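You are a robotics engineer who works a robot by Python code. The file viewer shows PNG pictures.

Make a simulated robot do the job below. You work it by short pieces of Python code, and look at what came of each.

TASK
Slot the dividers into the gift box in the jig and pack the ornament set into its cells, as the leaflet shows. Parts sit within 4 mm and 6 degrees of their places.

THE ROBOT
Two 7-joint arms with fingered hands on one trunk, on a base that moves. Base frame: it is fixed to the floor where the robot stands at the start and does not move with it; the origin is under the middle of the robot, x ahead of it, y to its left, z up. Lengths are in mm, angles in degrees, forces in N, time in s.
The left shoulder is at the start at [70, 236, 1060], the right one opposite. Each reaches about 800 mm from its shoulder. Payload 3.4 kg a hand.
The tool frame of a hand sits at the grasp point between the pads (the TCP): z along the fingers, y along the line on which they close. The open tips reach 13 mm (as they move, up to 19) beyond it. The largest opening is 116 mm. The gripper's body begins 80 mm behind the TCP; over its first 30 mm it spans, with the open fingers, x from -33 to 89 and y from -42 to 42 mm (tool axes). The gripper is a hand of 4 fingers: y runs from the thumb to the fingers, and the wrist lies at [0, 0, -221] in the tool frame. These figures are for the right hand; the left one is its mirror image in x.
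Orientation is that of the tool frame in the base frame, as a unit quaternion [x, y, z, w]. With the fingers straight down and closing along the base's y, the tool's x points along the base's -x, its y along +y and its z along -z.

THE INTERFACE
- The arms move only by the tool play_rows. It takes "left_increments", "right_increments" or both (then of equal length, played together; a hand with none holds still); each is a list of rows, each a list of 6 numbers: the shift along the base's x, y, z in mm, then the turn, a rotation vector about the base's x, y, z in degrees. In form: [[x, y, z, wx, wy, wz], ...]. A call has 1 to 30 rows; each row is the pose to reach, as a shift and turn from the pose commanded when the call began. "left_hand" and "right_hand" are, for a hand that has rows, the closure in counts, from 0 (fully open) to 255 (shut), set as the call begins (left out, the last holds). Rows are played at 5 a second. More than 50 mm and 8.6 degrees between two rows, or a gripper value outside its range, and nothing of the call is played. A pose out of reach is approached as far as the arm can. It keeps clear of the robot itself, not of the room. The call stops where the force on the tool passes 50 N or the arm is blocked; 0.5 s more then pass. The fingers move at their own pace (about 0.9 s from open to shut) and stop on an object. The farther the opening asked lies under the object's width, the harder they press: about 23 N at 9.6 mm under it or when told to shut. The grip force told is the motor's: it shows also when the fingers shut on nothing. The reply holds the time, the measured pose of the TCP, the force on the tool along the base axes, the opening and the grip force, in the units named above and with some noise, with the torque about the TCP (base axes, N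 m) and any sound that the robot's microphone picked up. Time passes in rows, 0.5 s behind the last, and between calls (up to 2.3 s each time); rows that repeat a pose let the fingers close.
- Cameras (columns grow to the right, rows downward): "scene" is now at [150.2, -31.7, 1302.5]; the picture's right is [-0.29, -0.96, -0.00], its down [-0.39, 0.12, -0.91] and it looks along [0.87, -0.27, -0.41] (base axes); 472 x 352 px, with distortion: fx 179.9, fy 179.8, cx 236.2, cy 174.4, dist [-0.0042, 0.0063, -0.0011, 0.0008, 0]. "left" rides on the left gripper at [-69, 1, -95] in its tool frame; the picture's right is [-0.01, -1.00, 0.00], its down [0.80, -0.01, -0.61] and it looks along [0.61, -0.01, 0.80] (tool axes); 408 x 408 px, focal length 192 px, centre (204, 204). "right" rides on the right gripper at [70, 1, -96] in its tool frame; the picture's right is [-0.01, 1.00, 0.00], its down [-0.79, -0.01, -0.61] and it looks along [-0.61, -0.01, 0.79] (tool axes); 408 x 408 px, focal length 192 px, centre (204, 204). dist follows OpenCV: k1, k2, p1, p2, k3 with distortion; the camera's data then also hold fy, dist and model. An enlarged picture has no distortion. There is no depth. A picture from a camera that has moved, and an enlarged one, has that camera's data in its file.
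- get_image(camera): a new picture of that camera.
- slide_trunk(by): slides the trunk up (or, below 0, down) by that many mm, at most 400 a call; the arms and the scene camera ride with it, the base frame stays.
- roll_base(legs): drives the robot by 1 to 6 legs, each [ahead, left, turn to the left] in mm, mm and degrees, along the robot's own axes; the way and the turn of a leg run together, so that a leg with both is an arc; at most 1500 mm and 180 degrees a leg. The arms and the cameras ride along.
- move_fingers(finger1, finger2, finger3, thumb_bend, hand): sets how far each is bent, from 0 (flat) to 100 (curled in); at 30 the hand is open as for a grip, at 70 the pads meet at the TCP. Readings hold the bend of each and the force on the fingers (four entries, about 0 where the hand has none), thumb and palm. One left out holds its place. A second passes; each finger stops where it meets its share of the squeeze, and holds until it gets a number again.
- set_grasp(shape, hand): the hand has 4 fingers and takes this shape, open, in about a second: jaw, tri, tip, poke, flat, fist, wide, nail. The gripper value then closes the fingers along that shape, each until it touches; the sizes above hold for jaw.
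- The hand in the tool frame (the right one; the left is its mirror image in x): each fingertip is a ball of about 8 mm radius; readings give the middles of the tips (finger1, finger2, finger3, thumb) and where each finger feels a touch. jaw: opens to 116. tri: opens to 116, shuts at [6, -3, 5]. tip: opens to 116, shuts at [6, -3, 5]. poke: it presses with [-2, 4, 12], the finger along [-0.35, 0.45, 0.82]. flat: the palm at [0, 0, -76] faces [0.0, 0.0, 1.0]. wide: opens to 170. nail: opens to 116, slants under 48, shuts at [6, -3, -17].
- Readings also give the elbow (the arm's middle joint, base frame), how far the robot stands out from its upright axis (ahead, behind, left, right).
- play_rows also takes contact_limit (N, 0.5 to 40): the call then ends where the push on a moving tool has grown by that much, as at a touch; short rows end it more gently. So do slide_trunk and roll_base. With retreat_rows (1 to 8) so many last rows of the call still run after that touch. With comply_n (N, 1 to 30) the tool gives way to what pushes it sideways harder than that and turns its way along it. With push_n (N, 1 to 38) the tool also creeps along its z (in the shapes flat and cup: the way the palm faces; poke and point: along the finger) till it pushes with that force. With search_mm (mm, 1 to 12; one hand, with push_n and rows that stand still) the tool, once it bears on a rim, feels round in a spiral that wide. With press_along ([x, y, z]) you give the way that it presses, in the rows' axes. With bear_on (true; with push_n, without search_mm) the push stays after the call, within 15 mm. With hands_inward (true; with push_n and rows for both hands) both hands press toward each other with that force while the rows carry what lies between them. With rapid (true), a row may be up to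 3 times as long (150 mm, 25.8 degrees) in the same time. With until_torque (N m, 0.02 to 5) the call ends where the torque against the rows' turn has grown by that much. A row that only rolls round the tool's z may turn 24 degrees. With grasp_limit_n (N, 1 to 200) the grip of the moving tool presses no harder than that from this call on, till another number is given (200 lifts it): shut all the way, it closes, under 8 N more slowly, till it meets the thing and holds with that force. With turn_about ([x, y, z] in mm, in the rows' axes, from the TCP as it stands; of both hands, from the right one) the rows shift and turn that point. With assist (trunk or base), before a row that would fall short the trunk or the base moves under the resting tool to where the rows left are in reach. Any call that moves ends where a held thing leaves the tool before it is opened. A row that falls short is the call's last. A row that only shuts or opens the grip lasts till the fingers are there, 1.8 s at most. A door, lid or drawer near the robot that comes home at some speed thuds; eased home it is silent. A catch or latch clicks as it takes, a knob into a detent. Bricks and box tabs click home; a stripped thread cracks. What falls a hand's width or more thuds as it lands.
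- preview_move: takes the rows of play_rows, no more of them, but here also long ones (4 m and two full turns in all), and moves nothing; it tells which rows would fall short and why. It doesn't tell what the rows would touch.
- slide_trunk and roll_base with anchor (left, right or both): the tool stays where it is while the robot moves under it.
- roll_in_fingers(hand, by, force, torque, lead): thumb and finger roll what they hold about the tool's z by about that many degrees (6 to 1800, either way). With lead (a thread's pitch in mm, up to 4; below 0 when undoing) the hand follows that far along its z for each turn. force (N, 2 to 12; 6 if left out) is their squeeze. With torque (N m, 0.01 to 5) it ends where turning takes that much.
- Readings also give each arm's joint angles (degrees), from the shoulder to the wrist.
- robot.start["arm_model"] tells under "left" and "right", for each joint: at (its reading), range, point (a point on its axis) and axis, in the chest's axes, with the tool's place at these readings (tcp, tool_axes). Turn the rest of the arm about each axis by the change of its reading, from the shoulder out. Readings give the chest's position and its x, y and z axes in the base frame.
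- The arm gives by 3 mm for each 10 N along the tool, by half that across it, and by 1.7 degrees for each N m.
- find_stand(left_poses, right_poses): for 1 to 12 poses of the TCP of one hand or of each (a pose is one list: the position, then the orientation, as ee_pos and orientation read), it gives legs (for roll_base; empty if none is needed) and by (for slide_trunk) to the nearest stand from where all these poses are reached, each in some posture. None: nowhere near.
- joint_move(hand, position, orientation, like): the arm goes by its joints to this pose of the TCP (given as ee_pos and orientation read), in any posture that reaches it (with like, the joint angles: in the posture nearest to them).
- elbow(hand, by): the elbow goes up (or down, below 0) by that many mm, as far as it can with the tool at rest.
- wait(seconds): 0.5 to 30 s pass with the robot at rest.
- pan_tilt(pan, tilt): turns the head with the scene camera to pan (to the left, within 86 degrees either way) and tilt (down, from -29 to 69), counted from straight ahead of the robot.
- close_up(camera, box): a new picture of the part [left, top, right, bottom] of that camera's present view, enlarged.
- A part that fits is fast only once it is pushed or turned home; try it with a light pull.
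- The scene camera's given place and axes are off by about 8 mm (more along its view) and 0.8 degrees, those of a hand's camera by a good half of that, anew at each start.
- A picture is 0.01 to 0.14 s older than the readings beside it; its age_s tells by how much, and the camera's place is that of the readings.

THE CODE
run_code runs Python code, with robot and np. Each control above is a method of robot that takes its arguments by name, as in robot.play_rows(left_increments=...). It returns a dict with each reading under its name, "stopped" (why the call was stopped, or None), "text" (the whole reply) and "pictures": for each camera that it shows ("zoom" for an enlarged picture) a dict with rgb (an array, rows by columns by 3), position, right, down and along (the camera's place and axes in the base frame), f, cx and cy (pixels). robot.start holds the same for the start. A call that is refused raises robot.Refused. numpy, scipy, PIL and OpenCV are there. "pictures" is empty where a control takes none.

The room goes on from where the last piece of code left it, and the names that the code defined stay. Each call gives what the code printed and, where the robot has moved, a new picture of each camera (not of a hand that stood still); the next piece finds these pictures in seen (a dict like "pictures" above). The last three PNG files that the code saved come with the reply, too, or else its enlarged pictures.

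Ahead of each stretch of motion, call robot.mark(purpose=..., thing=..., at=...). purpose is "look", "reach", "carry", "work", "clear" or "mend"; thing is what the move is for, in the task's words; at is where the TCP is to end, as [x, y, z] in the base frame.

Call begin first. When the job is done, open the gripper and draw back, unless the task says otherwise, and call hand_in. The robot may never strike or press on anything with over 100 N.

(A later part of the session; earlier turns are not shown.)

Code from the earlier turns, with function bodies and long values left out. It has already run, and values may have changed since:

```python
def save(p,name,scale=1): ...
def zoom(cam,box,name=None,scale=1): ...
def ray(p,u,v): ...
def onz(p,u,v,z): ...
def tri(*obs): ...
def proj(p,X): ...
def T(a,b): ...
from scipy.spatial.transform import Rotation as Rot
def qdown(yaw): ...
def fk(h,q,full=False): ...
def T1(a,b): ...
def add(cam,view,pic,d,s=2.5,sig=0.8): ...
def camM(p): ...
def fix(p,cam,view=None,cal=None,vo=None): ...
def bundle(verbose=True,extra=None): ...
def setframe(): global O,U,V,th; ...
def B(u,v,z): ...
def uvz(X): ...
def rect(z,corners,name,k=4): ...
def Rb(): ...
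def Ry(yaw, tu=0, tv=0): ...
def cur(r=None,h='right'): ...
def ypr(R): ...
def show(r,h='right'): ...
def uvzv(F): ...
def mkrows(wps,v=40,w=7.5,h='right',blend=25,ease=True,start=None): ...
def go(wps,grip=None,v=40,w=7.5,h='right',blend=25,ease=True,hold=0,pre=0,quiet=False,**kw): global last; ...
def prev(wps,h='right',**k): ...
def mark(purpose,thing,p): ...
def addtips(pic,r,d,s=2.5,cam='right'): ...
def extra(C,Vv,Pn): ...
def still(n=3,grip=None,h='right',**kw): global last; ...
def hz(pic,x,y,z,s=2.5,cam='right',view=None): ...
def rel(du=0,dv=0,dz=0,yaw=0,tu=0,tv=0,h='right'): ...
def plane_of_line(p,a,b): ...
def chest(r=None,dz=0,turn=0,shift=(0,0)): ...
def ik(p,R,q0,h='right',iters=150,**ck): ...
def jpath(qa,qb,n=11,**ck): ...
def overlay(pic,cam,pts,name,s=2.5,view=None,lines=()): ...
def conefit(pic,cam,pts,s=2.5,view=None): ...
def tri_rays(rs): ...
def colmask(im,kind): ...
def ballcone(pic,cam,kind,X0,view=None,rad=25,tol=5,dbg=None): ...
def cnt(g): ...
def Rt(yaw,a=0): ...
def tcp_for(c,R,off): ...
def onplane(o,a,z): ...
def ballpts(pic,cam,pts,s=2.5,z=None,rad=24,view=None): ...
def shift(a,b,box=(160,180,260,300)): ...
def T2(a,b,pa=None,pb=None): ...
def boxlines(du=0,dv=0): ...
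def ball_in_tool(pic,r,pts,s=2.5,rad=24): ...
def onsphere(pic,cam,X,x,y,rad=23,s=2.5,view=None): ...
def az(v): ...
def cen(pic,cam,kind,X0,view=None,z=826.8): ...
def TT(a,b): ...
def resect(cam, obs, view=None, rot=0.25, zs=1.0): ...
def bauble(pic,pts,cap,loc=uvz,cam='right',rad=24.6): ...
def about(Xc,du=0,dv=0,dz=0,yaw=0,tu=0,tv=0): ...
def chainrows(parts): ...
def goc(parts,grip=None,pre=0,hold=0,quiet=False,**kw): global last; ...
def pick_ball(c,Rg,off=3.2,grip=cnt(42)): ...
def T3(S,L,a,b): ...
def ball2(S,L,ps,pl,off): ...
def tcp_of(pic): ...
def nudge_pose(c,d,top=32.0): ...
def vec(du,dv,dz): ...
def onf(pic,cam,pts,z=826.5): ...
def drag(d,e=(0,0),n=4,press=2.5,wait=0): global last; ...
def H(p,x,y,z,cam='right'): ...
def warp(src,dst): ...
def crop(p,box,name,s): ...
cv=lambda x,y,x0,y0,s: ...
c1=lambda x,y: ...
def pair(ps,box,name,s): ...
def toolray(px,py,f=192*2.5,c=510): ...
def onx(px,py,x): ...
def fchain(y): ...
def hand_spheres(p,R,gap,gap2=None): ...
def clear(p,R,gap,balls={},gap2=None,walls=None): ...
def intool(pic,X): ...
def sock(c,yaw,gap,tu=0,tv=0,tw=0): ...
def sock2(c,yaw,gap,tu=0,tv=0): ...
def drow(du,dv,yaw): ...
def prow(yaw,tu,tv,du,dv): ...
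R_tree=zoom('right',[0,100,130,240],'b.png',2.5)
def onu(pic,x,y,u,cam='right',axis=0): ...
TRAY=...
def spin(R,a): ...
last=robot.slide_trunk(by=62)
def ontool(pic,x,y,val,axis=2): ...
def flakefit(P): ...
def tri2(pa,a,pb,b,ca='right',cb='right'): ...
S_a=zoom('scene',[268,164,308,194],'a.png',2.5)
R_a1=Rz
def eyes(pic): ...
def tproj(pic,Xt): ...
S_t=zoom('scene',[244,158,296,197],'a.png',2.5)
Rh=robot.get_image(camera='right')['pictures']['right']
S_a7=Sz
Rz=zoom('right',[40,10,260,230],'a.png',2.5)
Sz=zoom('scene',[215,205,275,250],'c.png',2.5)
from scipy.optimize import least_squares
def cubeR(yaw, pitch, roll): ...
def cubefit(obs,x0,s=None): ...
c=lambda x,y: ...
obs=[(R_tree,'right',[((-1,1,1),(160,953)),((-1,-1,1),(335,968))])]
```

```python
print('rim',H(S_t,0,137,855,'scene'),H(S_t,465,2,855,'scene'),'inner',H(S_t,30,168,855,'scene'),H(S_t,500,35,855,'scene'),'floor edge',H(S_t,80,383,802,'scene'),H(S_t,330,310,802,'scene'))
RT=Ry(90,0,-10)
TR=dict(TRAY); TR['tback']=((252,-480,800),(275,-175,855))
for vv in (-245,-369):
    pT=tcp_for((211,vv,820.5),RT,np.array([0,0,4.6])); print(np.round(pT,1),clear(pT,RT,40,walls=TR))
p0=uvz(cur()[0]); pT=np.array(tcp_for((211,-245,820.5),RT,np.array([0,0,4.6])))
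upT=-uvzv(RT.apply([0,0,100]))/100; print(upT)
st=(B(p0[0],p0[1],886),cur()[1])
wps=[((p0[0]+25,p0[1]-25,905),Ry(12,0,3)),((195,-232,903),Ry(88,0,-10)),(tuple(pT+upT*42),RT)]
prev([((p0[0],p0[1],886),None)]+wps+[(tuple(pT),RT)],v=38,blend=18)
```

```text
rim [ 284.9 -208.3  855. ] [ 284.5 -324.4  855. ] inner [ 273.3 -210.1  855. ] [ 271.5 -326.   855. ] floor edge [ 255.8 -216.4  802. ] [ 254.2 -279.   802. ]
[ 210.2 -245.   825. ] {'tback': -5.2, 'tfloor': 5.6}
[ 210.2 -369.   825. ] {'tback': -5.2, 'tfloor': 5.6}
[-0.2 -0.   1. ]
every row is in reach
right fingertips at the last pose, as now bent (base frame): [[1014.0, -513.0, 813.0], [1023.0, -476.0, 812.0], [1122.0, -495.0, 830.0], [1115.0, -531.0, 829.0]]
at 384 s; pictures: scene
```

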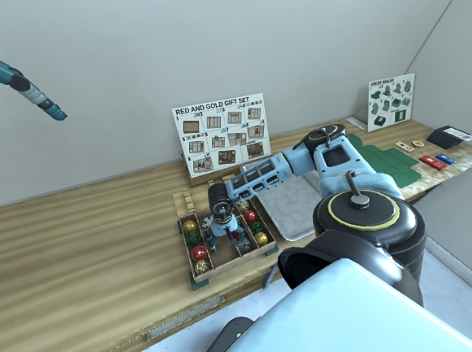

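```python
mark('clear','angel',(p0[0],p0[1],886))
go([((p0[0],p0[1],835),None),((p0[0],p0[1],884),None)],v=22,blend=3,quiet=True)
mark('reach','first tree',pT)
go(wps,grip=cnt(41),v=38,blend=18)
Rz=zoom('right',[84,54,324,294],'a.png',2.5)
Sz=zoom('scene',[215,205,275,250],'c.png',2.5)
pt,Rt_=tcp_of(Rz); print(uvz(pt),ypr(Rt_))
```

```text
t 388.9 uvz [ 202.9 -247.2  867.4] yaw,tu,tv [ 89.9   0.  -10. ] F [-0.2  0.6 -0.1] M [  2. -10. -30.] gap 40.6 grip 0.0 stop: None
   tips [[19.3, 27.6, 4.8], [-19.7, 28.9, 4.7], [-19.2, -29.0, 5.0], [18.1, -29.0, 4.6]] ff [0.1, 0.0, 0.0, 0.0, 0.0, 0.0] q [66.0, 81.0, -94.0, 74.0, -89.0, 54.0, 18.0] elb [-105.  -298.1 1221.5]
    ["right joints allow a turn about the tool's z of: [150.0, -190.0]"]
[ 203.3 -246.7  867.9] [ 90.1   0.1 -10.1]
at 389 s; pictures: scene, right, a.png, c.png
```

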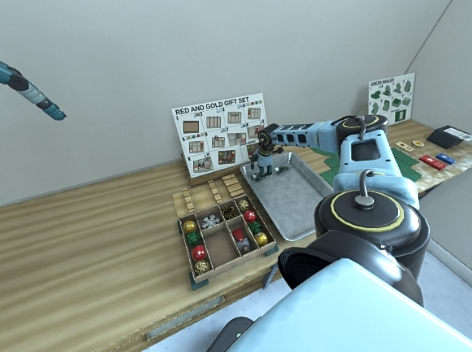

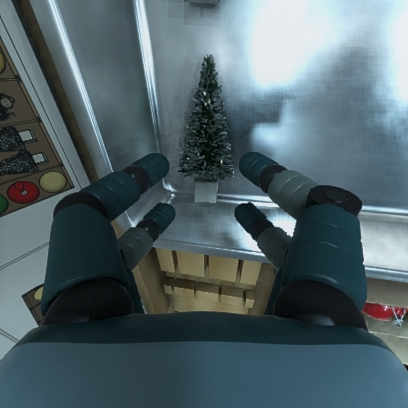

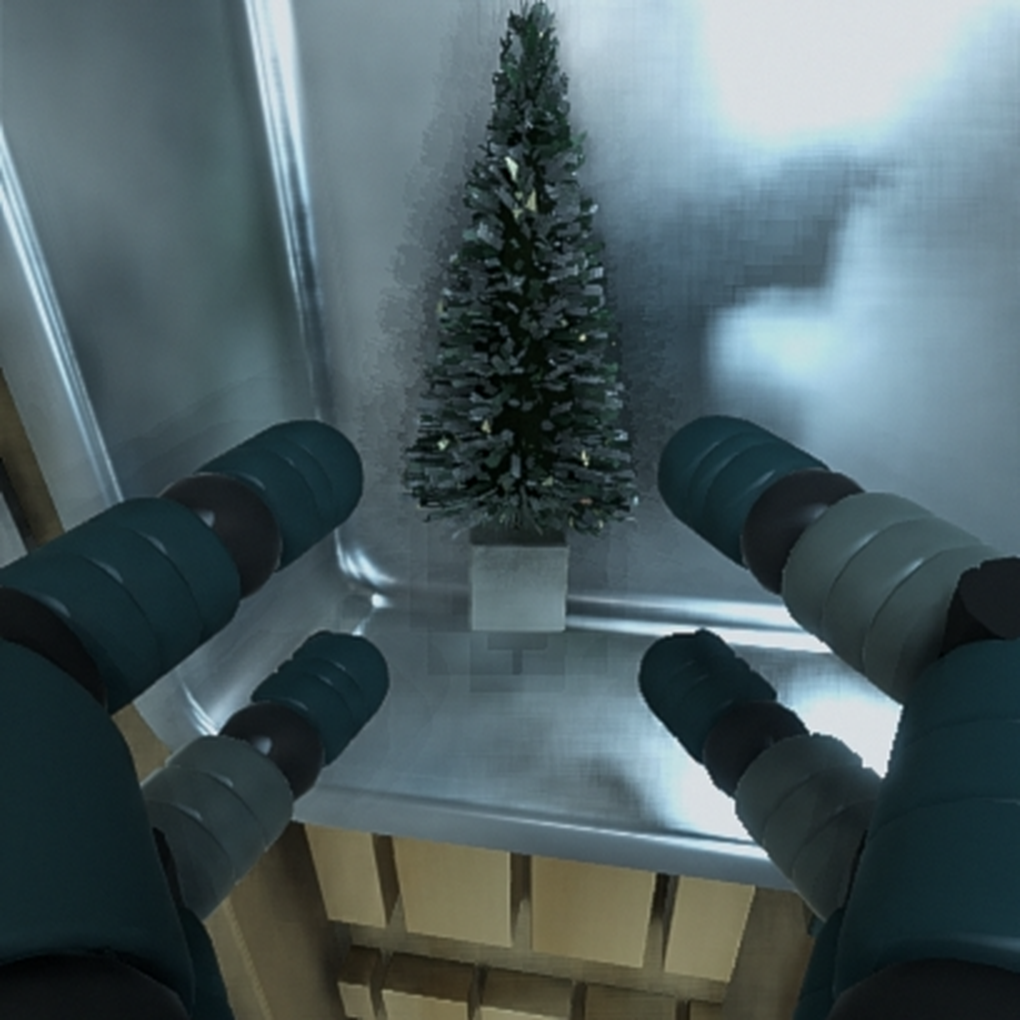

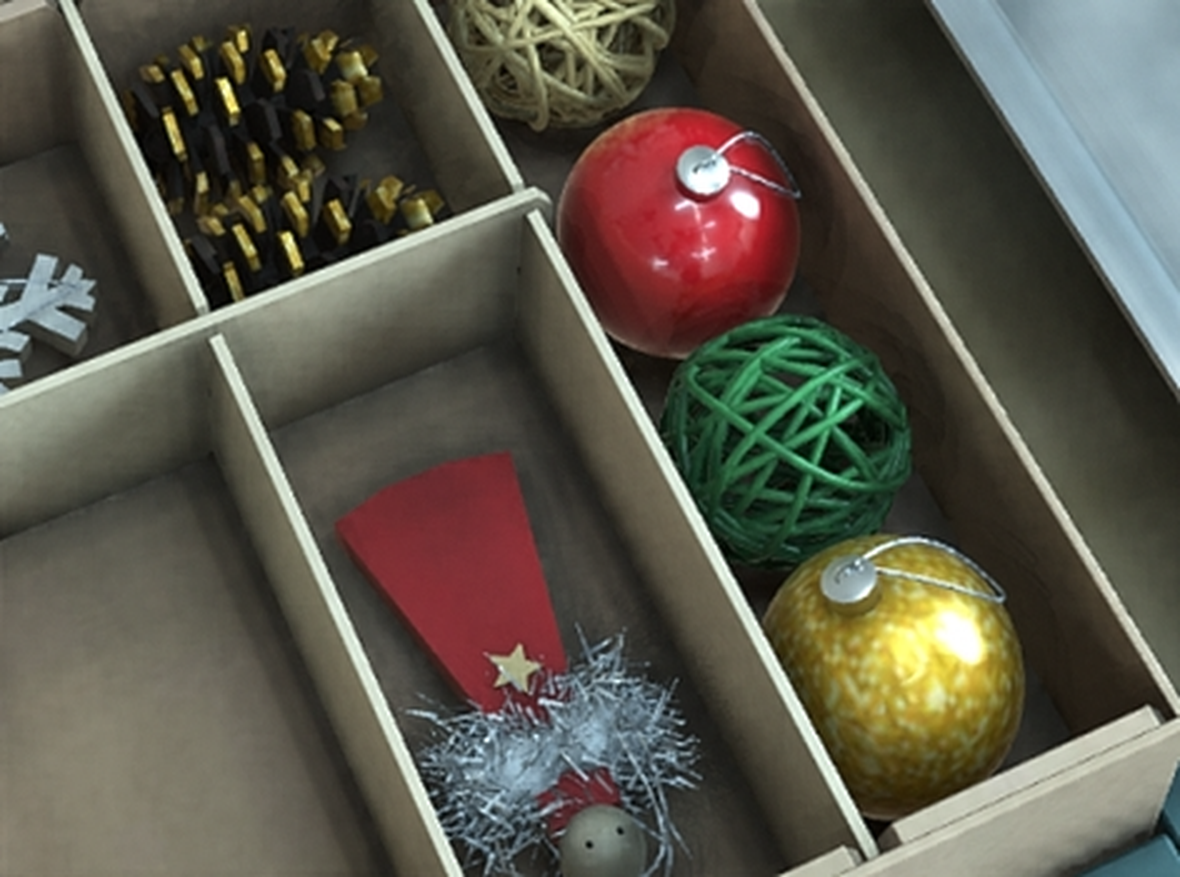

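```python
print('angel',H(Sz,515,666,813.8,'scene'),H(Sz,336,524,809.5,'scene'),H(Sz,511,452,809.5,'scene'),'cross base',H(Sz,400,380,803.3,'scene'),H(Sz,310,560,853.8,'scene'),H(Sz,690,510,853.8,'scene'))
R_t1=Rz
print(tri2(Rz,(472,631),R_tree,(160,953)),tri2(Rz,(565,631),R_tree,(335,968)),tri2(Rz,(532,5),R_tree,(275,150)))
obs=[(Rz,'right',[((-1,1,1),(471,631)),((-1,-1,1),(566,631)),((1,1,1),(471,545)),((1,-1,1),(569,546))]),(R_tree,'right',[((-1,1,1),(160,953)),((-1,-1,1),(336,968))]),(R_a1,'right',[((-1,1,1),(234,989)),((-1,-1,1),(305,979)),((1,1,1),(229,945)),((1,-1,1),(300,935))])]
cf=cubefit(obs,[210,-227,826,-90,13,10,18.5]); print(cf, intool(Rz,B(*cf[0][:3])))
for nm,(x,y,z) in dict(tip=(532,5,806),L=(403,480,827),R=(638,500,819),L2=(440,305,819),R2=(612,300,814),L3=(487,140,812),R3=(584,140,810)).items():
    X=hz(Rz,x,y,z,cam='right'); print(nm,np.round(X,1),intool(Rz,B(*X)))
```

```text
angel [-41.  -47.1 813.8] [  0.6 -27.7 809.5] [  1.  -65.4 809.5] cross base [ 27.2 -52.6 803.3] [-24.6 -12.9 853.8] [-43.  -80.3 853.8]
(array([ 216.7, -222.3,  839.9]), [0.0, 0.0]) (array([ 198.9, -221.3,  835.6]), [0.0, 0.0]) (array([ 211.2, -319.2,  805.3]), [0.4, 0.4])
(array([ 210.1, -229.3,  827.1,  -91.5,    7.3,   13.1,   18.4]), np.float64(3.0)) [-17.3   0.4  41.4]
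tip [ 210.8 -319.   806. ] [72.4  3.5 62.1]
L [ 232.1 -247.   827. ] [  0.5 -21.1  45.3]
R [ 187.4 -242.4  819. ] [-4.2 24.2 45.4]
L2 [ 224.8 -277.4  819. ] [ 30.8 -12.6  51.8]
R2 [ 195.2 -278.   814. ] [31.4 17.5 51.6]
L3 [ 217.2 -301.6  812. ] [55.1 -3.8 57.3]
R3 [ 201.5 -301.5  810. ] [55.  12.  56.6]
at 389 s; pictures: none, as the robot has not moved
```

```python
p,R=cur(); R2=R*Rot.from_euler('z',1.5,degrees=True)
go([(tuple(uvz(p+R.apply([-0.4,1.0,14]))),R2),(tuple(uvz(p+R.apply([-0.4,1.0,42.8]))),R2)],v=9,blend=4,contact_limit=1.6)
if last['stopped'] is None: still(5,grip=255,grasp_limit_n=2.5)
Rz=zoom('right',[84,34,324,274],'a.png',2.5)
Sz=zoom('scene',[244,158,296,197],'c.png',2.5)
```

```text
t 391.2 uvz [ 208.6 -245.8  824.1] yaw,tu,tv [88.2 -0.1 -9.7] F [-0.8 -0.8 -0.9] M [-24. -35. -10.] gap 40.6 grip 0.1 stop: None
   tips [[19.3, 27.6, 4.8], [-19.7, 28.9, 4.7], [-19.2, -29.0, 5.0], [18.1, -29.0, 4.6]] ff [0.0, 0.0, 0.1, 0.1, 0.0, 0.0] q [62.0, 74.0, -94.0, 65.0, -86.0, 48.0, 17.0] elb [ -92.7 -275.4 1203.3]
    ["right joints allow a turn about the tool's z of: [150.0, -190.0]"]
t 393.0 uvz [ 208.4 -245.8  824. ] yaw,tu,tv [88.4 -0.2 -9.8] F [-0.3 -0.2  0.8] M [0. 0. 0.] gap 23.8 grip 2.6 stop: None
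   tips [[18.7, 22.4, 4.0], [-19.0, 15.9, 3.9], [-18.9, -15.5, 3.1], [17.5, -20.0, 4.8]] ff [1.7, 2.2, 2.1, 0.0, 1.8, 0.0] q [62.0, 74.0, -94.0, 65.0, -86.0, 48.0, 17.0] elb [ -89.8 -274.3 1201.3]
    ["right joints allow a turn about the tool's z of: [150.0, -190.0]", 'right_mean force: [0.31, 0.18, 0.27]', 'right_touch: [[16.4, 16.1, 6.6], [-18.8, 10.2, 4.6], [-19.2, -9.6, 4.9], [17.6, -14.3, 5.1]]']
at 393 s; pictures: scene, right, a.png, c.png
```

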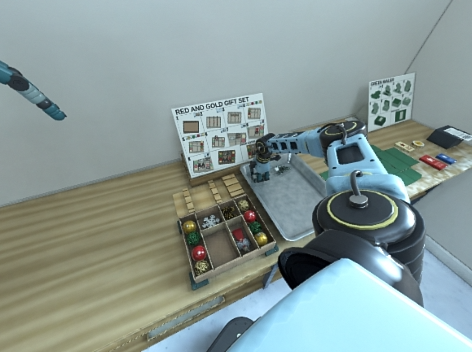

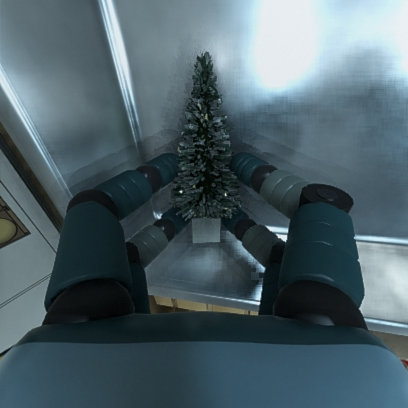

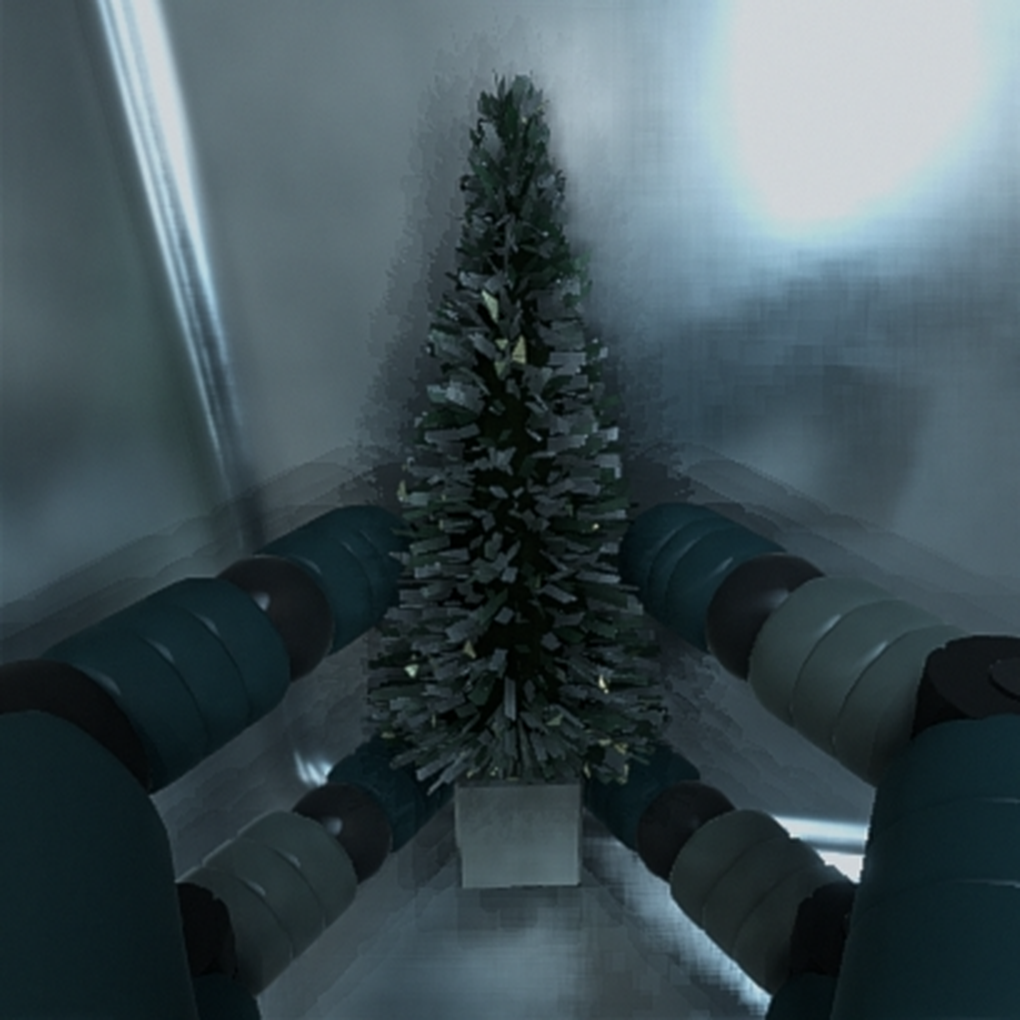

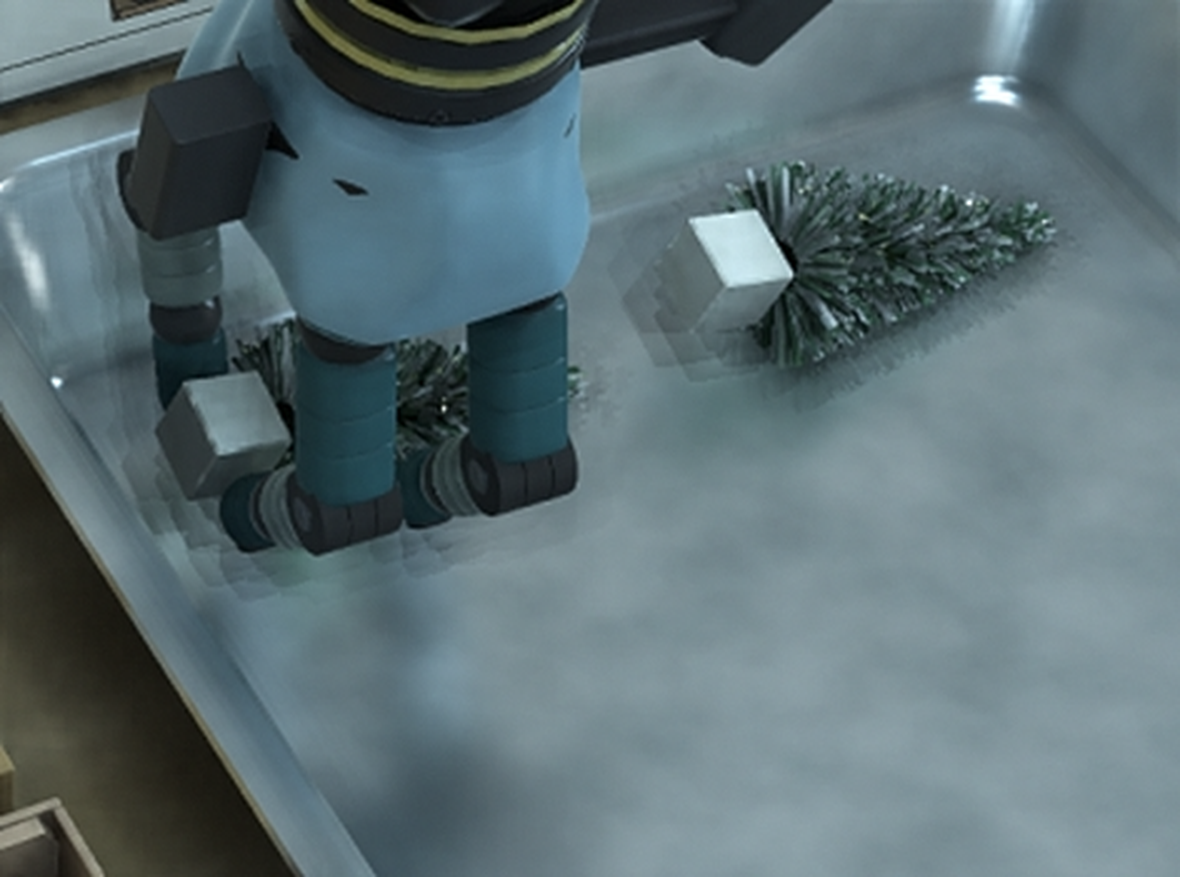

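```python
R_t2,S_t2=Rz,Sz
p,R=cur(); p0=uvz(p); RG=R
RP=Rb()*Rot.from_euler('z',89.6,degrees=True)*Rb().inv()*R; print(ypr(RP))
mark('carry','first tree',(-60.8,56,866))
go([((p0[0]-1,p0[1],p0[2]+22),None)],v=9,hold=1)
Rz=zoom('right',[84,34,324,274],'a.png',2.5)
p0=uvz(cur()[0])
wps=[((p0[0]-4,p0[1]+2,880),None),((p0[0]-20,p0[1]+25,908),Rb()*Rot.from_euler('z',8,degrees=True)*Rb().inv()*RG),((-42,40,905),Rb()*Rot.from_euler('z',-6,degrees=True)*Rb().inv()*RP),((-60.8,55,895),RP),((-60.8,55,880),RP)]
print(len(mkrows(wps,v=28,blend=16))); prev(wps+[((-60.8,55,862),RP)],v=28,blend=16)
```

```text
[178.    9.8  -0.3]
t 394.2 uvz [ 208.3 -246.6  845.7] yaw,tu,tv [88.2 -0.2 -9.8] F [0.9 0.1 0. ] M [20.  4. 10.] gap 23.6 grip 2.5 stop: None
   tips [[18.7, 22.4, 4.0], [-19.0, 15.9, 3.9], [-18.9, -15.5, 3.1], [17.5, -20.0, 4.8]] ff [1.6, 2.1, 2.0, 0.1, 1.8, 0.0] q [64.0, 77.0, -94.0, 68.0, -88.0, 51.0, 18.0] elb [ -96.4 -286.7 1209.6]
    ["right joints allow a turn about the tool's z of: [150.0, -190.0]", 'right_touch: [[17.3, 16.9, 5.7], [-19.6, 10.5, 4.3], [-18.6, -8.7, 4.7], [17.6, -13.6, 4.9]]']
19
every row is in reach
right fingertips at the last pose, as now bent (base frame): [[872.0, -183.0, 855.0], [837.0, -169.0, 856.0], [844.0, -139.0, 862.0], [881.0, -143.0, 861.0]]
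at 394 s; pictures: scene, right, a.png
```

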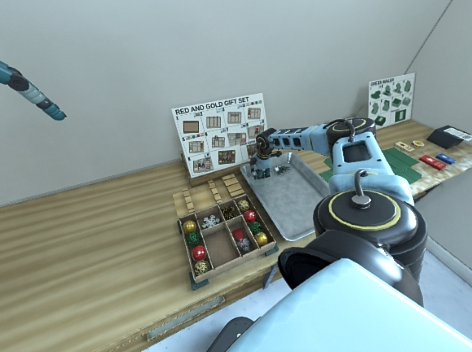

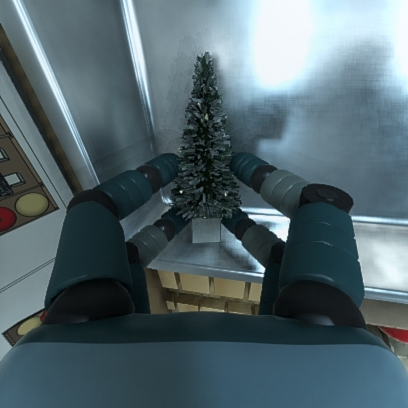

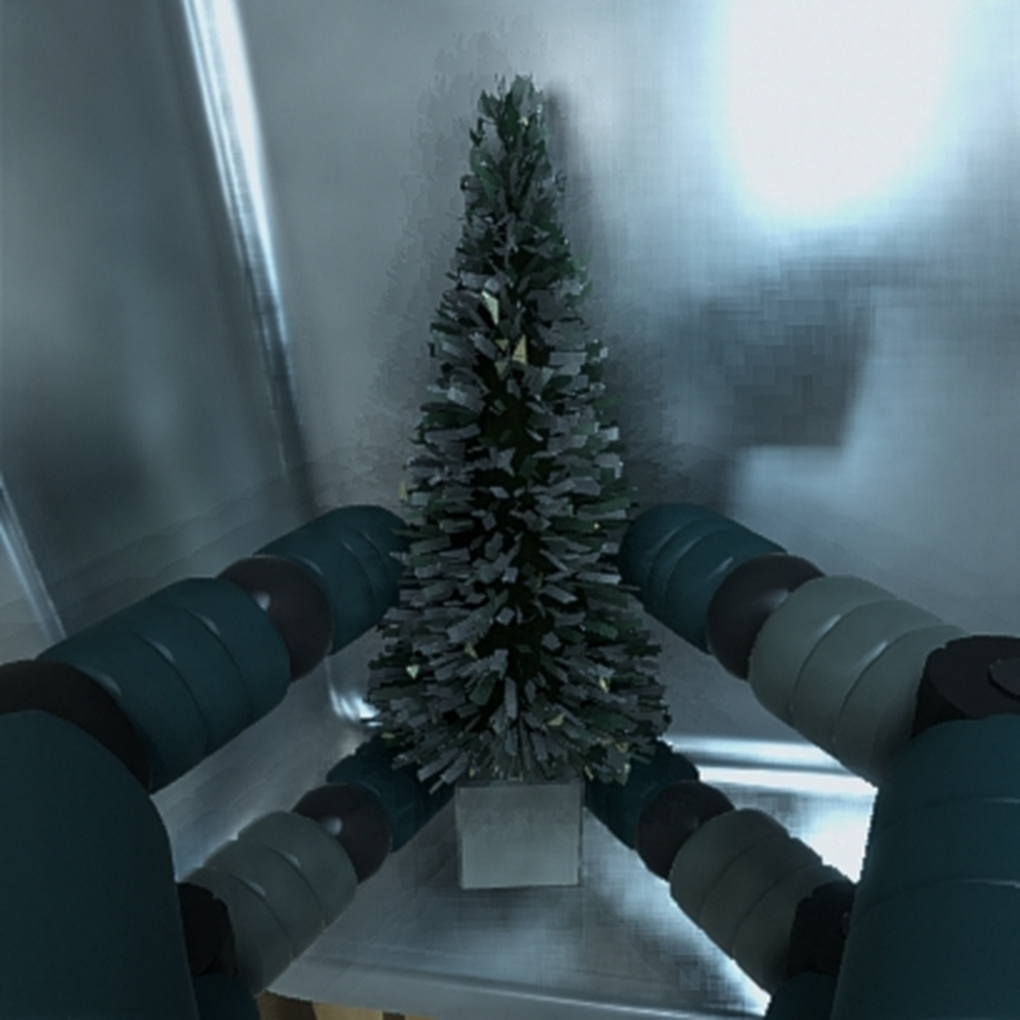

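```python
go(wps,v=28,blend=16,hold=1)
Rz=zoom('right',[84,34,324,274],'a.png',2.5)
Rh=robot.get_image(camera='right')['pictures']['right']; save(Rh,'b.png',2.5)
Sz=zoom('scene',[190,220,250,265],'c.png',2.5)
pt,Rt_=tcp_of(Rz); print(uvz(pt),ypr(Rt_))
```

```text
t 398.4 uvz [-60.7  56.6 882.2] yaw,tu,tv [178.3  10.2   0.1] F [-0.8  0.6 -0.7] M [-12.   8.   0.] gap 23.5 grip 2.1 stop: None
   tips [[18.7, 22.4, 4.0], [-19.0, 15.9, 3.9], [-18.9, -15.5, 3.1], [17.5, -20.0, 4.8]] ff [1.4, 2.0, 2.1, 0.0, 1.7, 0.0] q [68.0, 72.0, -101.0, 134.0, -119.0, 62.0, 3.0] elb [ -81.5 -268.6 1206.5]
    ["right joints allow a turn about the tool's z of: [170.0, -180.0]", 'right_touch: [[17.2, 15.5, 5.7], [-18.5, 10.3, 4.7], [-18.4, -9.0, 5.3], [17.4, -13.7, 5.2]]']
[-61.   55.  884.2] [178.4  10.3   0.1]
at 398 s; pictures: scene, right, a.png, b.png, c.png
```

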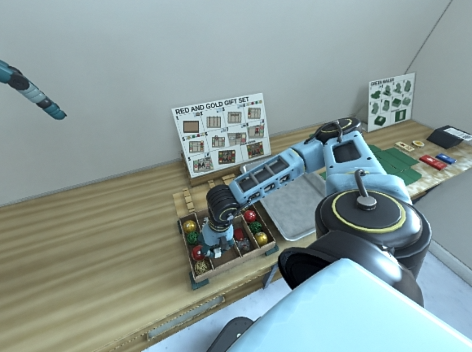

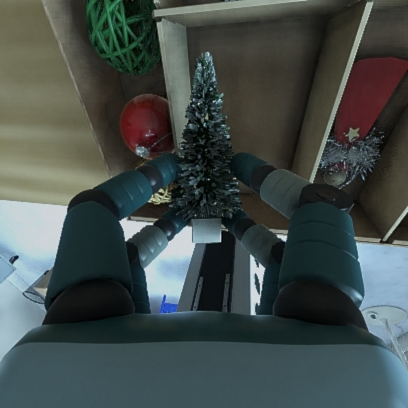

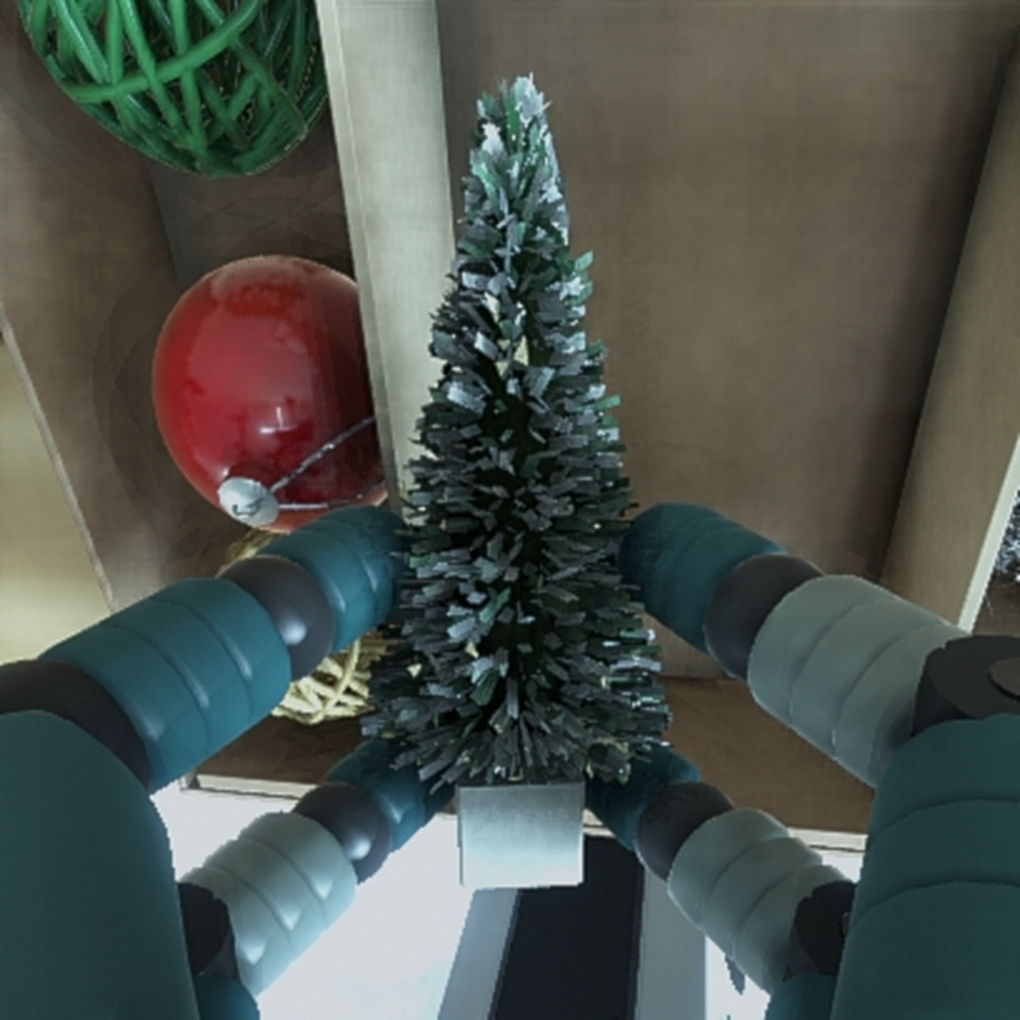

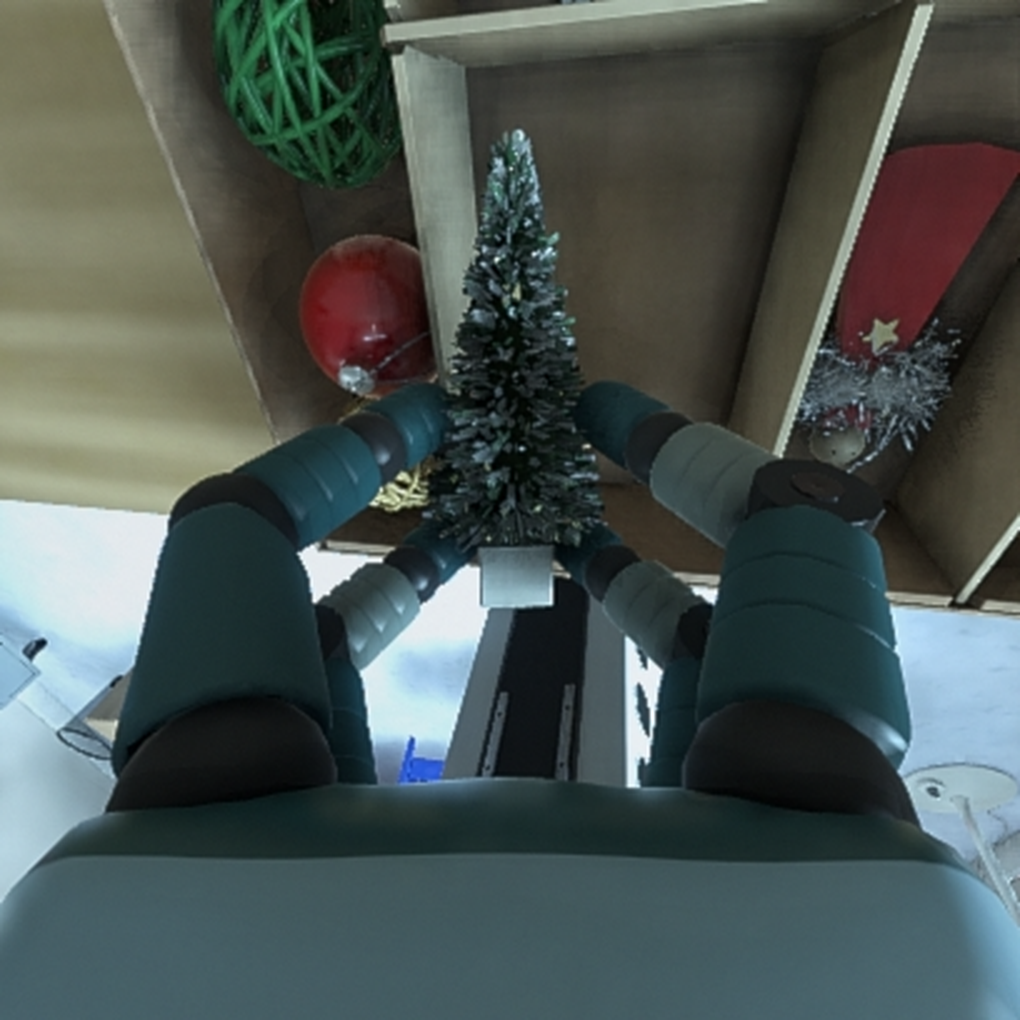

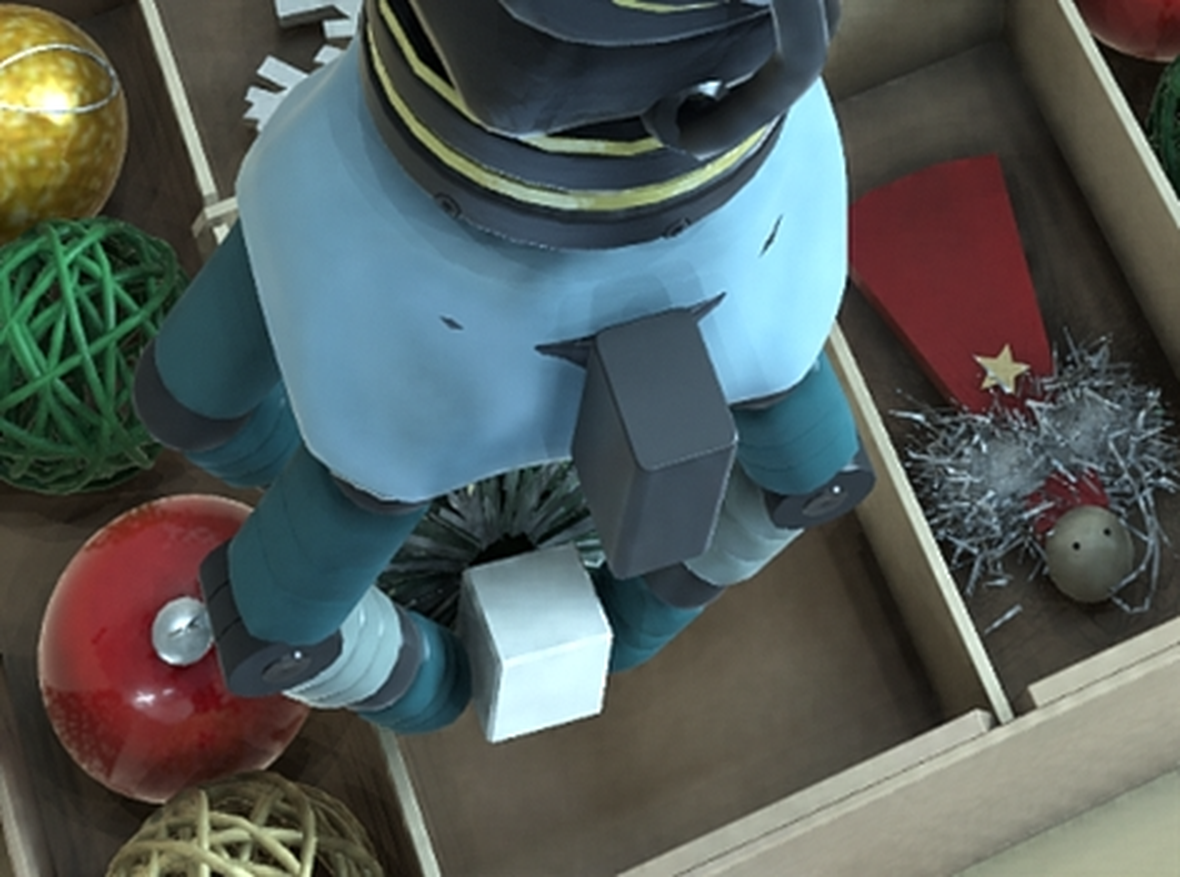

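```python
R_t3,Rh_t3,S_t3=Rz,Rh,Sz
oh=(Rz,'right',[((-1,1,1),(462,887)),((-1,-1,1),(583,884)),((1,1,1),(458,786)),((1,-1,1),(585,784))])
os_=(Sz,'scene',[((1,1,1),(463,569)),((1,-1,1),(574,545)),((-1,-1,1),(612,634)),((-1,1,1),(497,660)),((-1,1,-1),(491,742)),((-1,-1,-1),(601,713))])
cf=cubefit([oh,os_],[-80,56,884,0,13,10,18.6]); print(cf,intool(Rz,B(*cf[0][:3])))
print('tip',ontool(Rz,513,75,20),'L',ontool(Rz,362,722,2),'R',ontool(Rz,672,718,2),'Lm',ontool(Rz,410,462,10),'Rm',ontool(Rz,622,450,10))
for nm,(x,y,z) in dict(d1a=(331,0,853.8),d1b=(397,470,853.8),d1base=(437,0,803.3),d1base2=(455,250,803.3),d2base=(1018,50,803.3),d2base2=(880,580,803.3),d2top=(1020,437,853.8),frontbase=(700,677,803.3),front=(850,834,854.2)).items(): print(nm,H(Rz,x,y,z))
for nm,(x,y,z) in dict(crossbase=(640,52,803.3),cross=(580,21,853.8),d1=(402,60,853.8),d2=(915,10,853.8)).items(): print(nm,H(Rh,x,y,z))
print('scene d1',H(Sz,425,830,853.8,'scene'),'d2',H(Sz,955,590,853.8,'scene'),'front liner',H(Sz,800,791,854.2,'scene'))
```

```text
(array([-81. ,  54.8, 884.9,   0.3,  14.8,  14.1,  18.2]), np.float64(3.5)) [-20.    0.6  -0.7]
tip (array([73.4,  0.6, 20. ]), array([ 12.3,  56. , 863.9])) L (array([ -4.4, -23.2,   2. ]), array([-64.8,  78.3, 886.4])) R (array([-4.1, 24.2,  2. ]), array([-65.8,  31.7, 877.9])) Lm (array([ 32.9, -13.5,  10. ]), array([-27.7,  69.1, 876.5])) Rm (array([34.2, 14.7, 10. ]), array([-27.2,  41.4, 871.5]))
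d1a [ 20.6  80.  853.8]
d1b [-37.5  79.1 853.8]
d1base [ 23.9  79.5 803.3]
d1base2 [-12.6  79.4 803.3]
d2base [ 13.2 -13.  803.3]
d2base2 [-78.5 -13.  803.3]
d2top [-30.2 -12.7 853.8]
frontbase [-107.7   23.5  803.3]
front [-108.6   -5.9  854.2]
crossbase [ 27.9  32.2 803.3]
cross [ 27.7  44.4 853.8]
d1 [ 24.4  79.9 853.8]
d2 [ 25.4 -11.7 853.8]
scene d1 [-90.4  78.8 853.8] d2 [-89.2 -15.3 853.8] front liner [-108.9   21.   854.2]
at 398 s; pictures: none, as the robot has not moved
```

```python
go([rel(du=-0.8,dv=0.9,dz=-8),rel(du=-0.8,dv=0.9,dz=-18.3)],v=5,blend=3,hold=1,contact_limit=1.5)
Rz=zoom('right',[84,34,324,274],'a.png',2.5)
Sz=zoom('scene',[190,220,250,265],'c.png',2.5)
pt,Rt_=tcp_of(Rz); print(uvz(pt),ypr(Rt_))
```

```text
t 399.9 uvz [-60.9  55.7 862.2] yaw,tu,tv [178.3  10.3   0.1] F [0.2 0.1 0.4] M [18. 14.  0.] gap 23.5 grip 3.1 stop: None
   tips [[18.7, 22.4, 4.0], [-19.0, 15.9, 3.9], [-18.9, -15.5, 3.1], [17.5, -20.0, 4.8]] ff [1.6, 2.2, 2.0, 0.0, 1.8, 0.0] q [66.0, 71.0, -102.0, 132.0, -121.0, 60.0, 4.0] elb [ -83.1 -263.  1196.9]
    ["right joints allow a turn about the tool's z of: [170.0, -180.0]", 'right_touch: [[16.8, 15.9, 6.9], [-17.5, 10.2, 4.6], [-18.9, -8.9, 5.2], [16.0, -14.9, 6.7]]']
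[-60.5  57.9 863.8] [178.3  10.4   0.2]
at 400 s; pictures: scene, right, a.png, c.png
```

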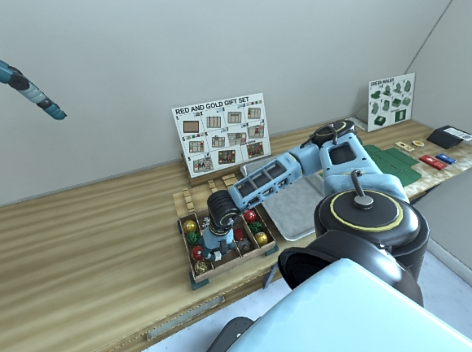

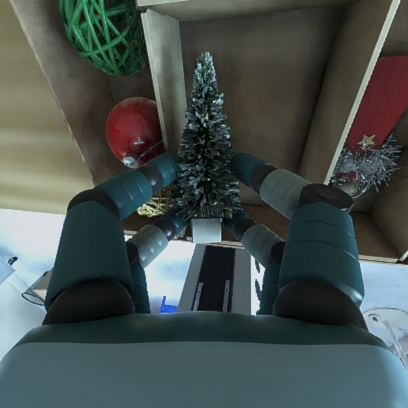

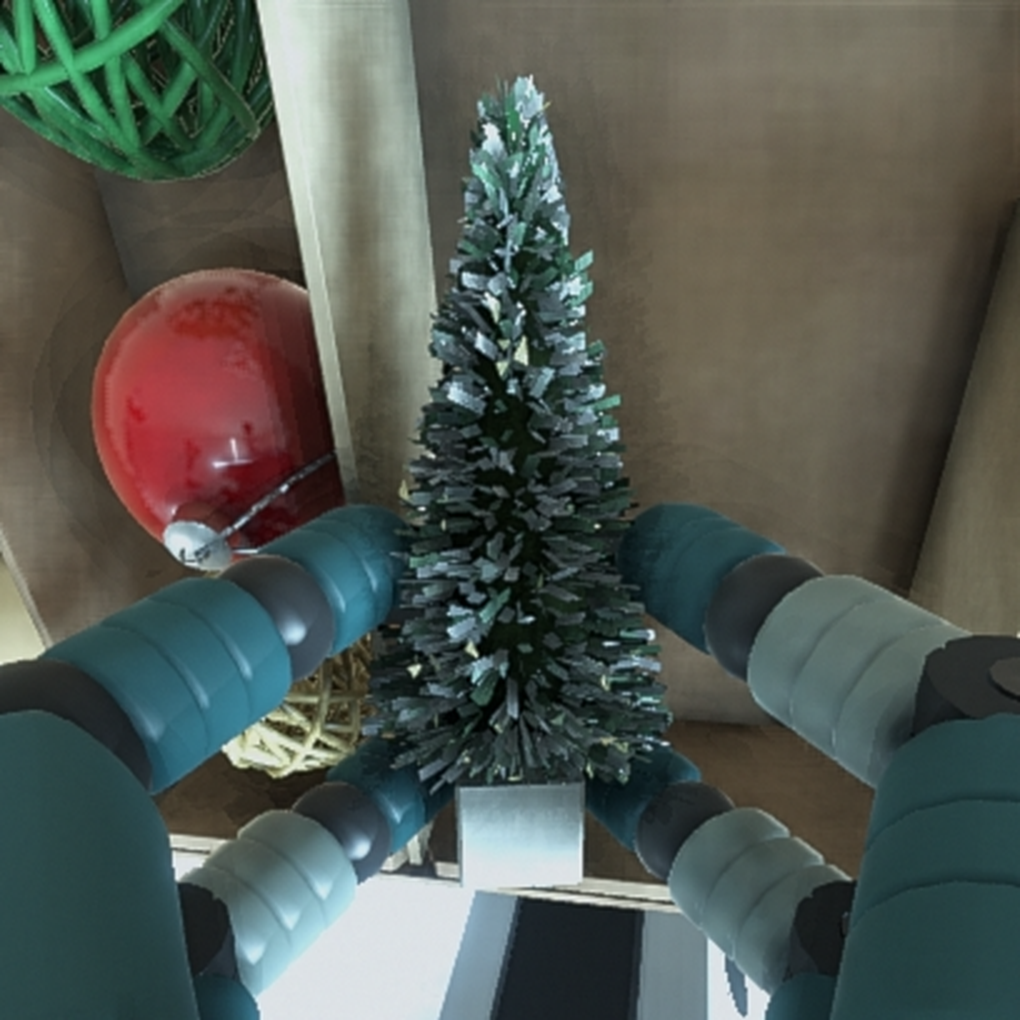

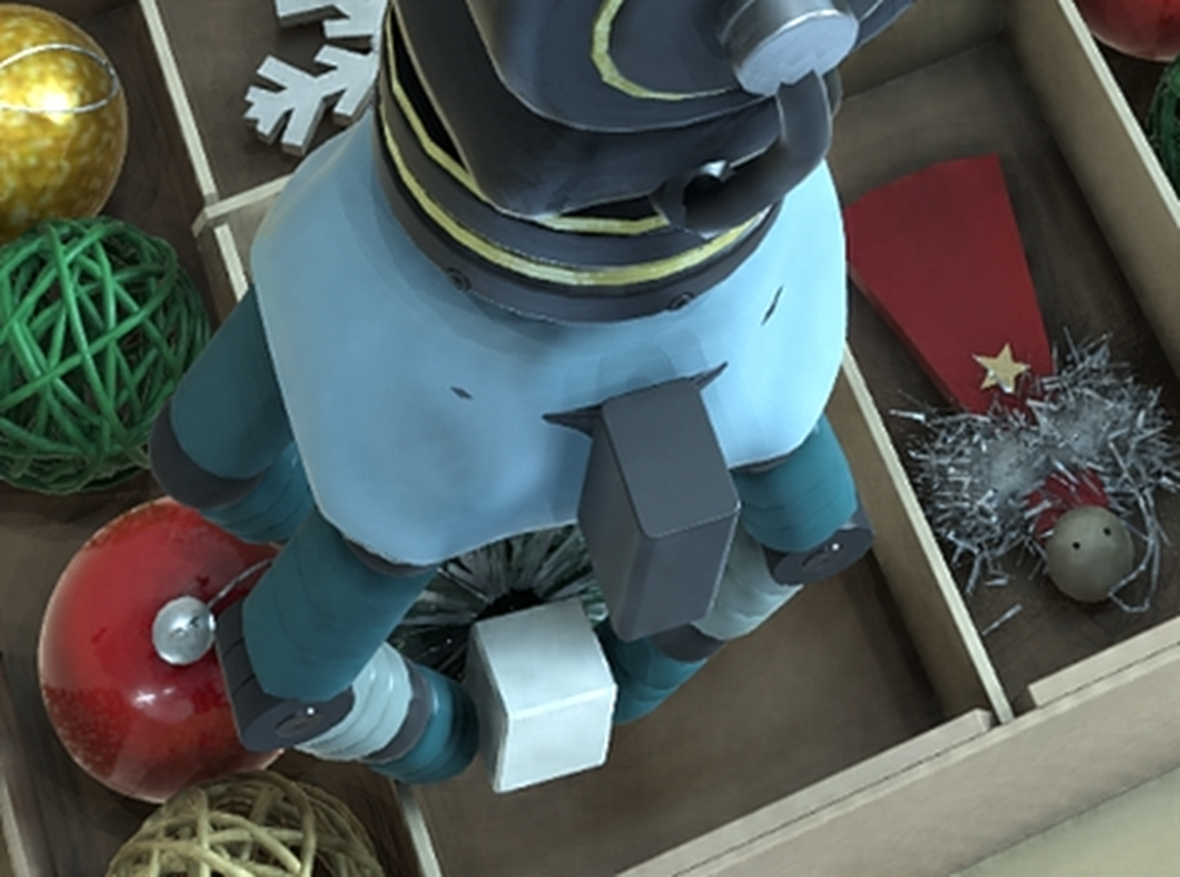

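```python
L_=ontool(Rz,362,722,2)[1]; R_=ontool(Rz,672,718,2)[1]; print('tip',ontool(Rz,513,75,20)[1],L_,R_,'cube end',ontool(Rz,522,885,-12)[1])
w={}
for nm,(x,y,z) in dict(d1a=(274,0,853.8),d1b=(360,500,853.8),d1base=(409,0,803.3),d1base2=(436,300,803.3),d2base2=(913,590,803.3),frontbase=(730,724,803.3),front=(630,881,854.2)).items(): w[nm]=H(Rz,x,y,z); print(nm,w[nm])
off=w['d1b'][1]-(L_[1]+R_[1])/2; print(off)
if 21.8<off<24.5:
    mark('clear','first tree',(-61,56,895))
    still(3,grip=cnt(35))
    Rz=zoom('right',[84,4,324,244],'a.png',2.5)
    Sz=zoom('scene',[190,220,250,265],'c.png',2.5)
```

```text
tip [ 12.8  58.8 843.4] [-64.2  81.2 866.1] [-65.3  34.6 857.5] cube end [-86.2  55.3 875.6]
d1a [ 19.7  81.6 853.8]
d1b [-33.8  80.9 853.8]
d1base [ 22.9  81.5 803.3]
d1base2 [-17.3  81.3 803.3]
d2base2 [-69.7 -11.  803.3]
frontbase [-106.2   19.8  803.3]
front [-106.5   39.2  854.2]
23.0
t 401.3 uvz [-60.9  55.9 862.3] yaw,tu,tv [178.3  10.3   0.1] F [ 0.   0.9 -0.7] M [ -4. -31.  10.] gap 34.8 grip 0.1 stop: None
   tips [[18.6, 25.8, 4.1], [-19.4, 26.0, 5.3], [-19.7, -25.1, 4.0], [18.6, -25.1, 4.8]] ff [0.0, 0.0, 0.1, 0.0, 0.1, 0.1] q [66.0, 71.0, -102.0, 132.0, -121.0, 60.0, 4.0] elb [ -83.1 -263.  1196.9]
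    ["right joints allow a turn about the tool's z of: [170.0, -180.0]", 'right_mean force: [-0.16, -0.01, -0.14]']
at 401 s; pictures: scene, right, a.png, c.png
```

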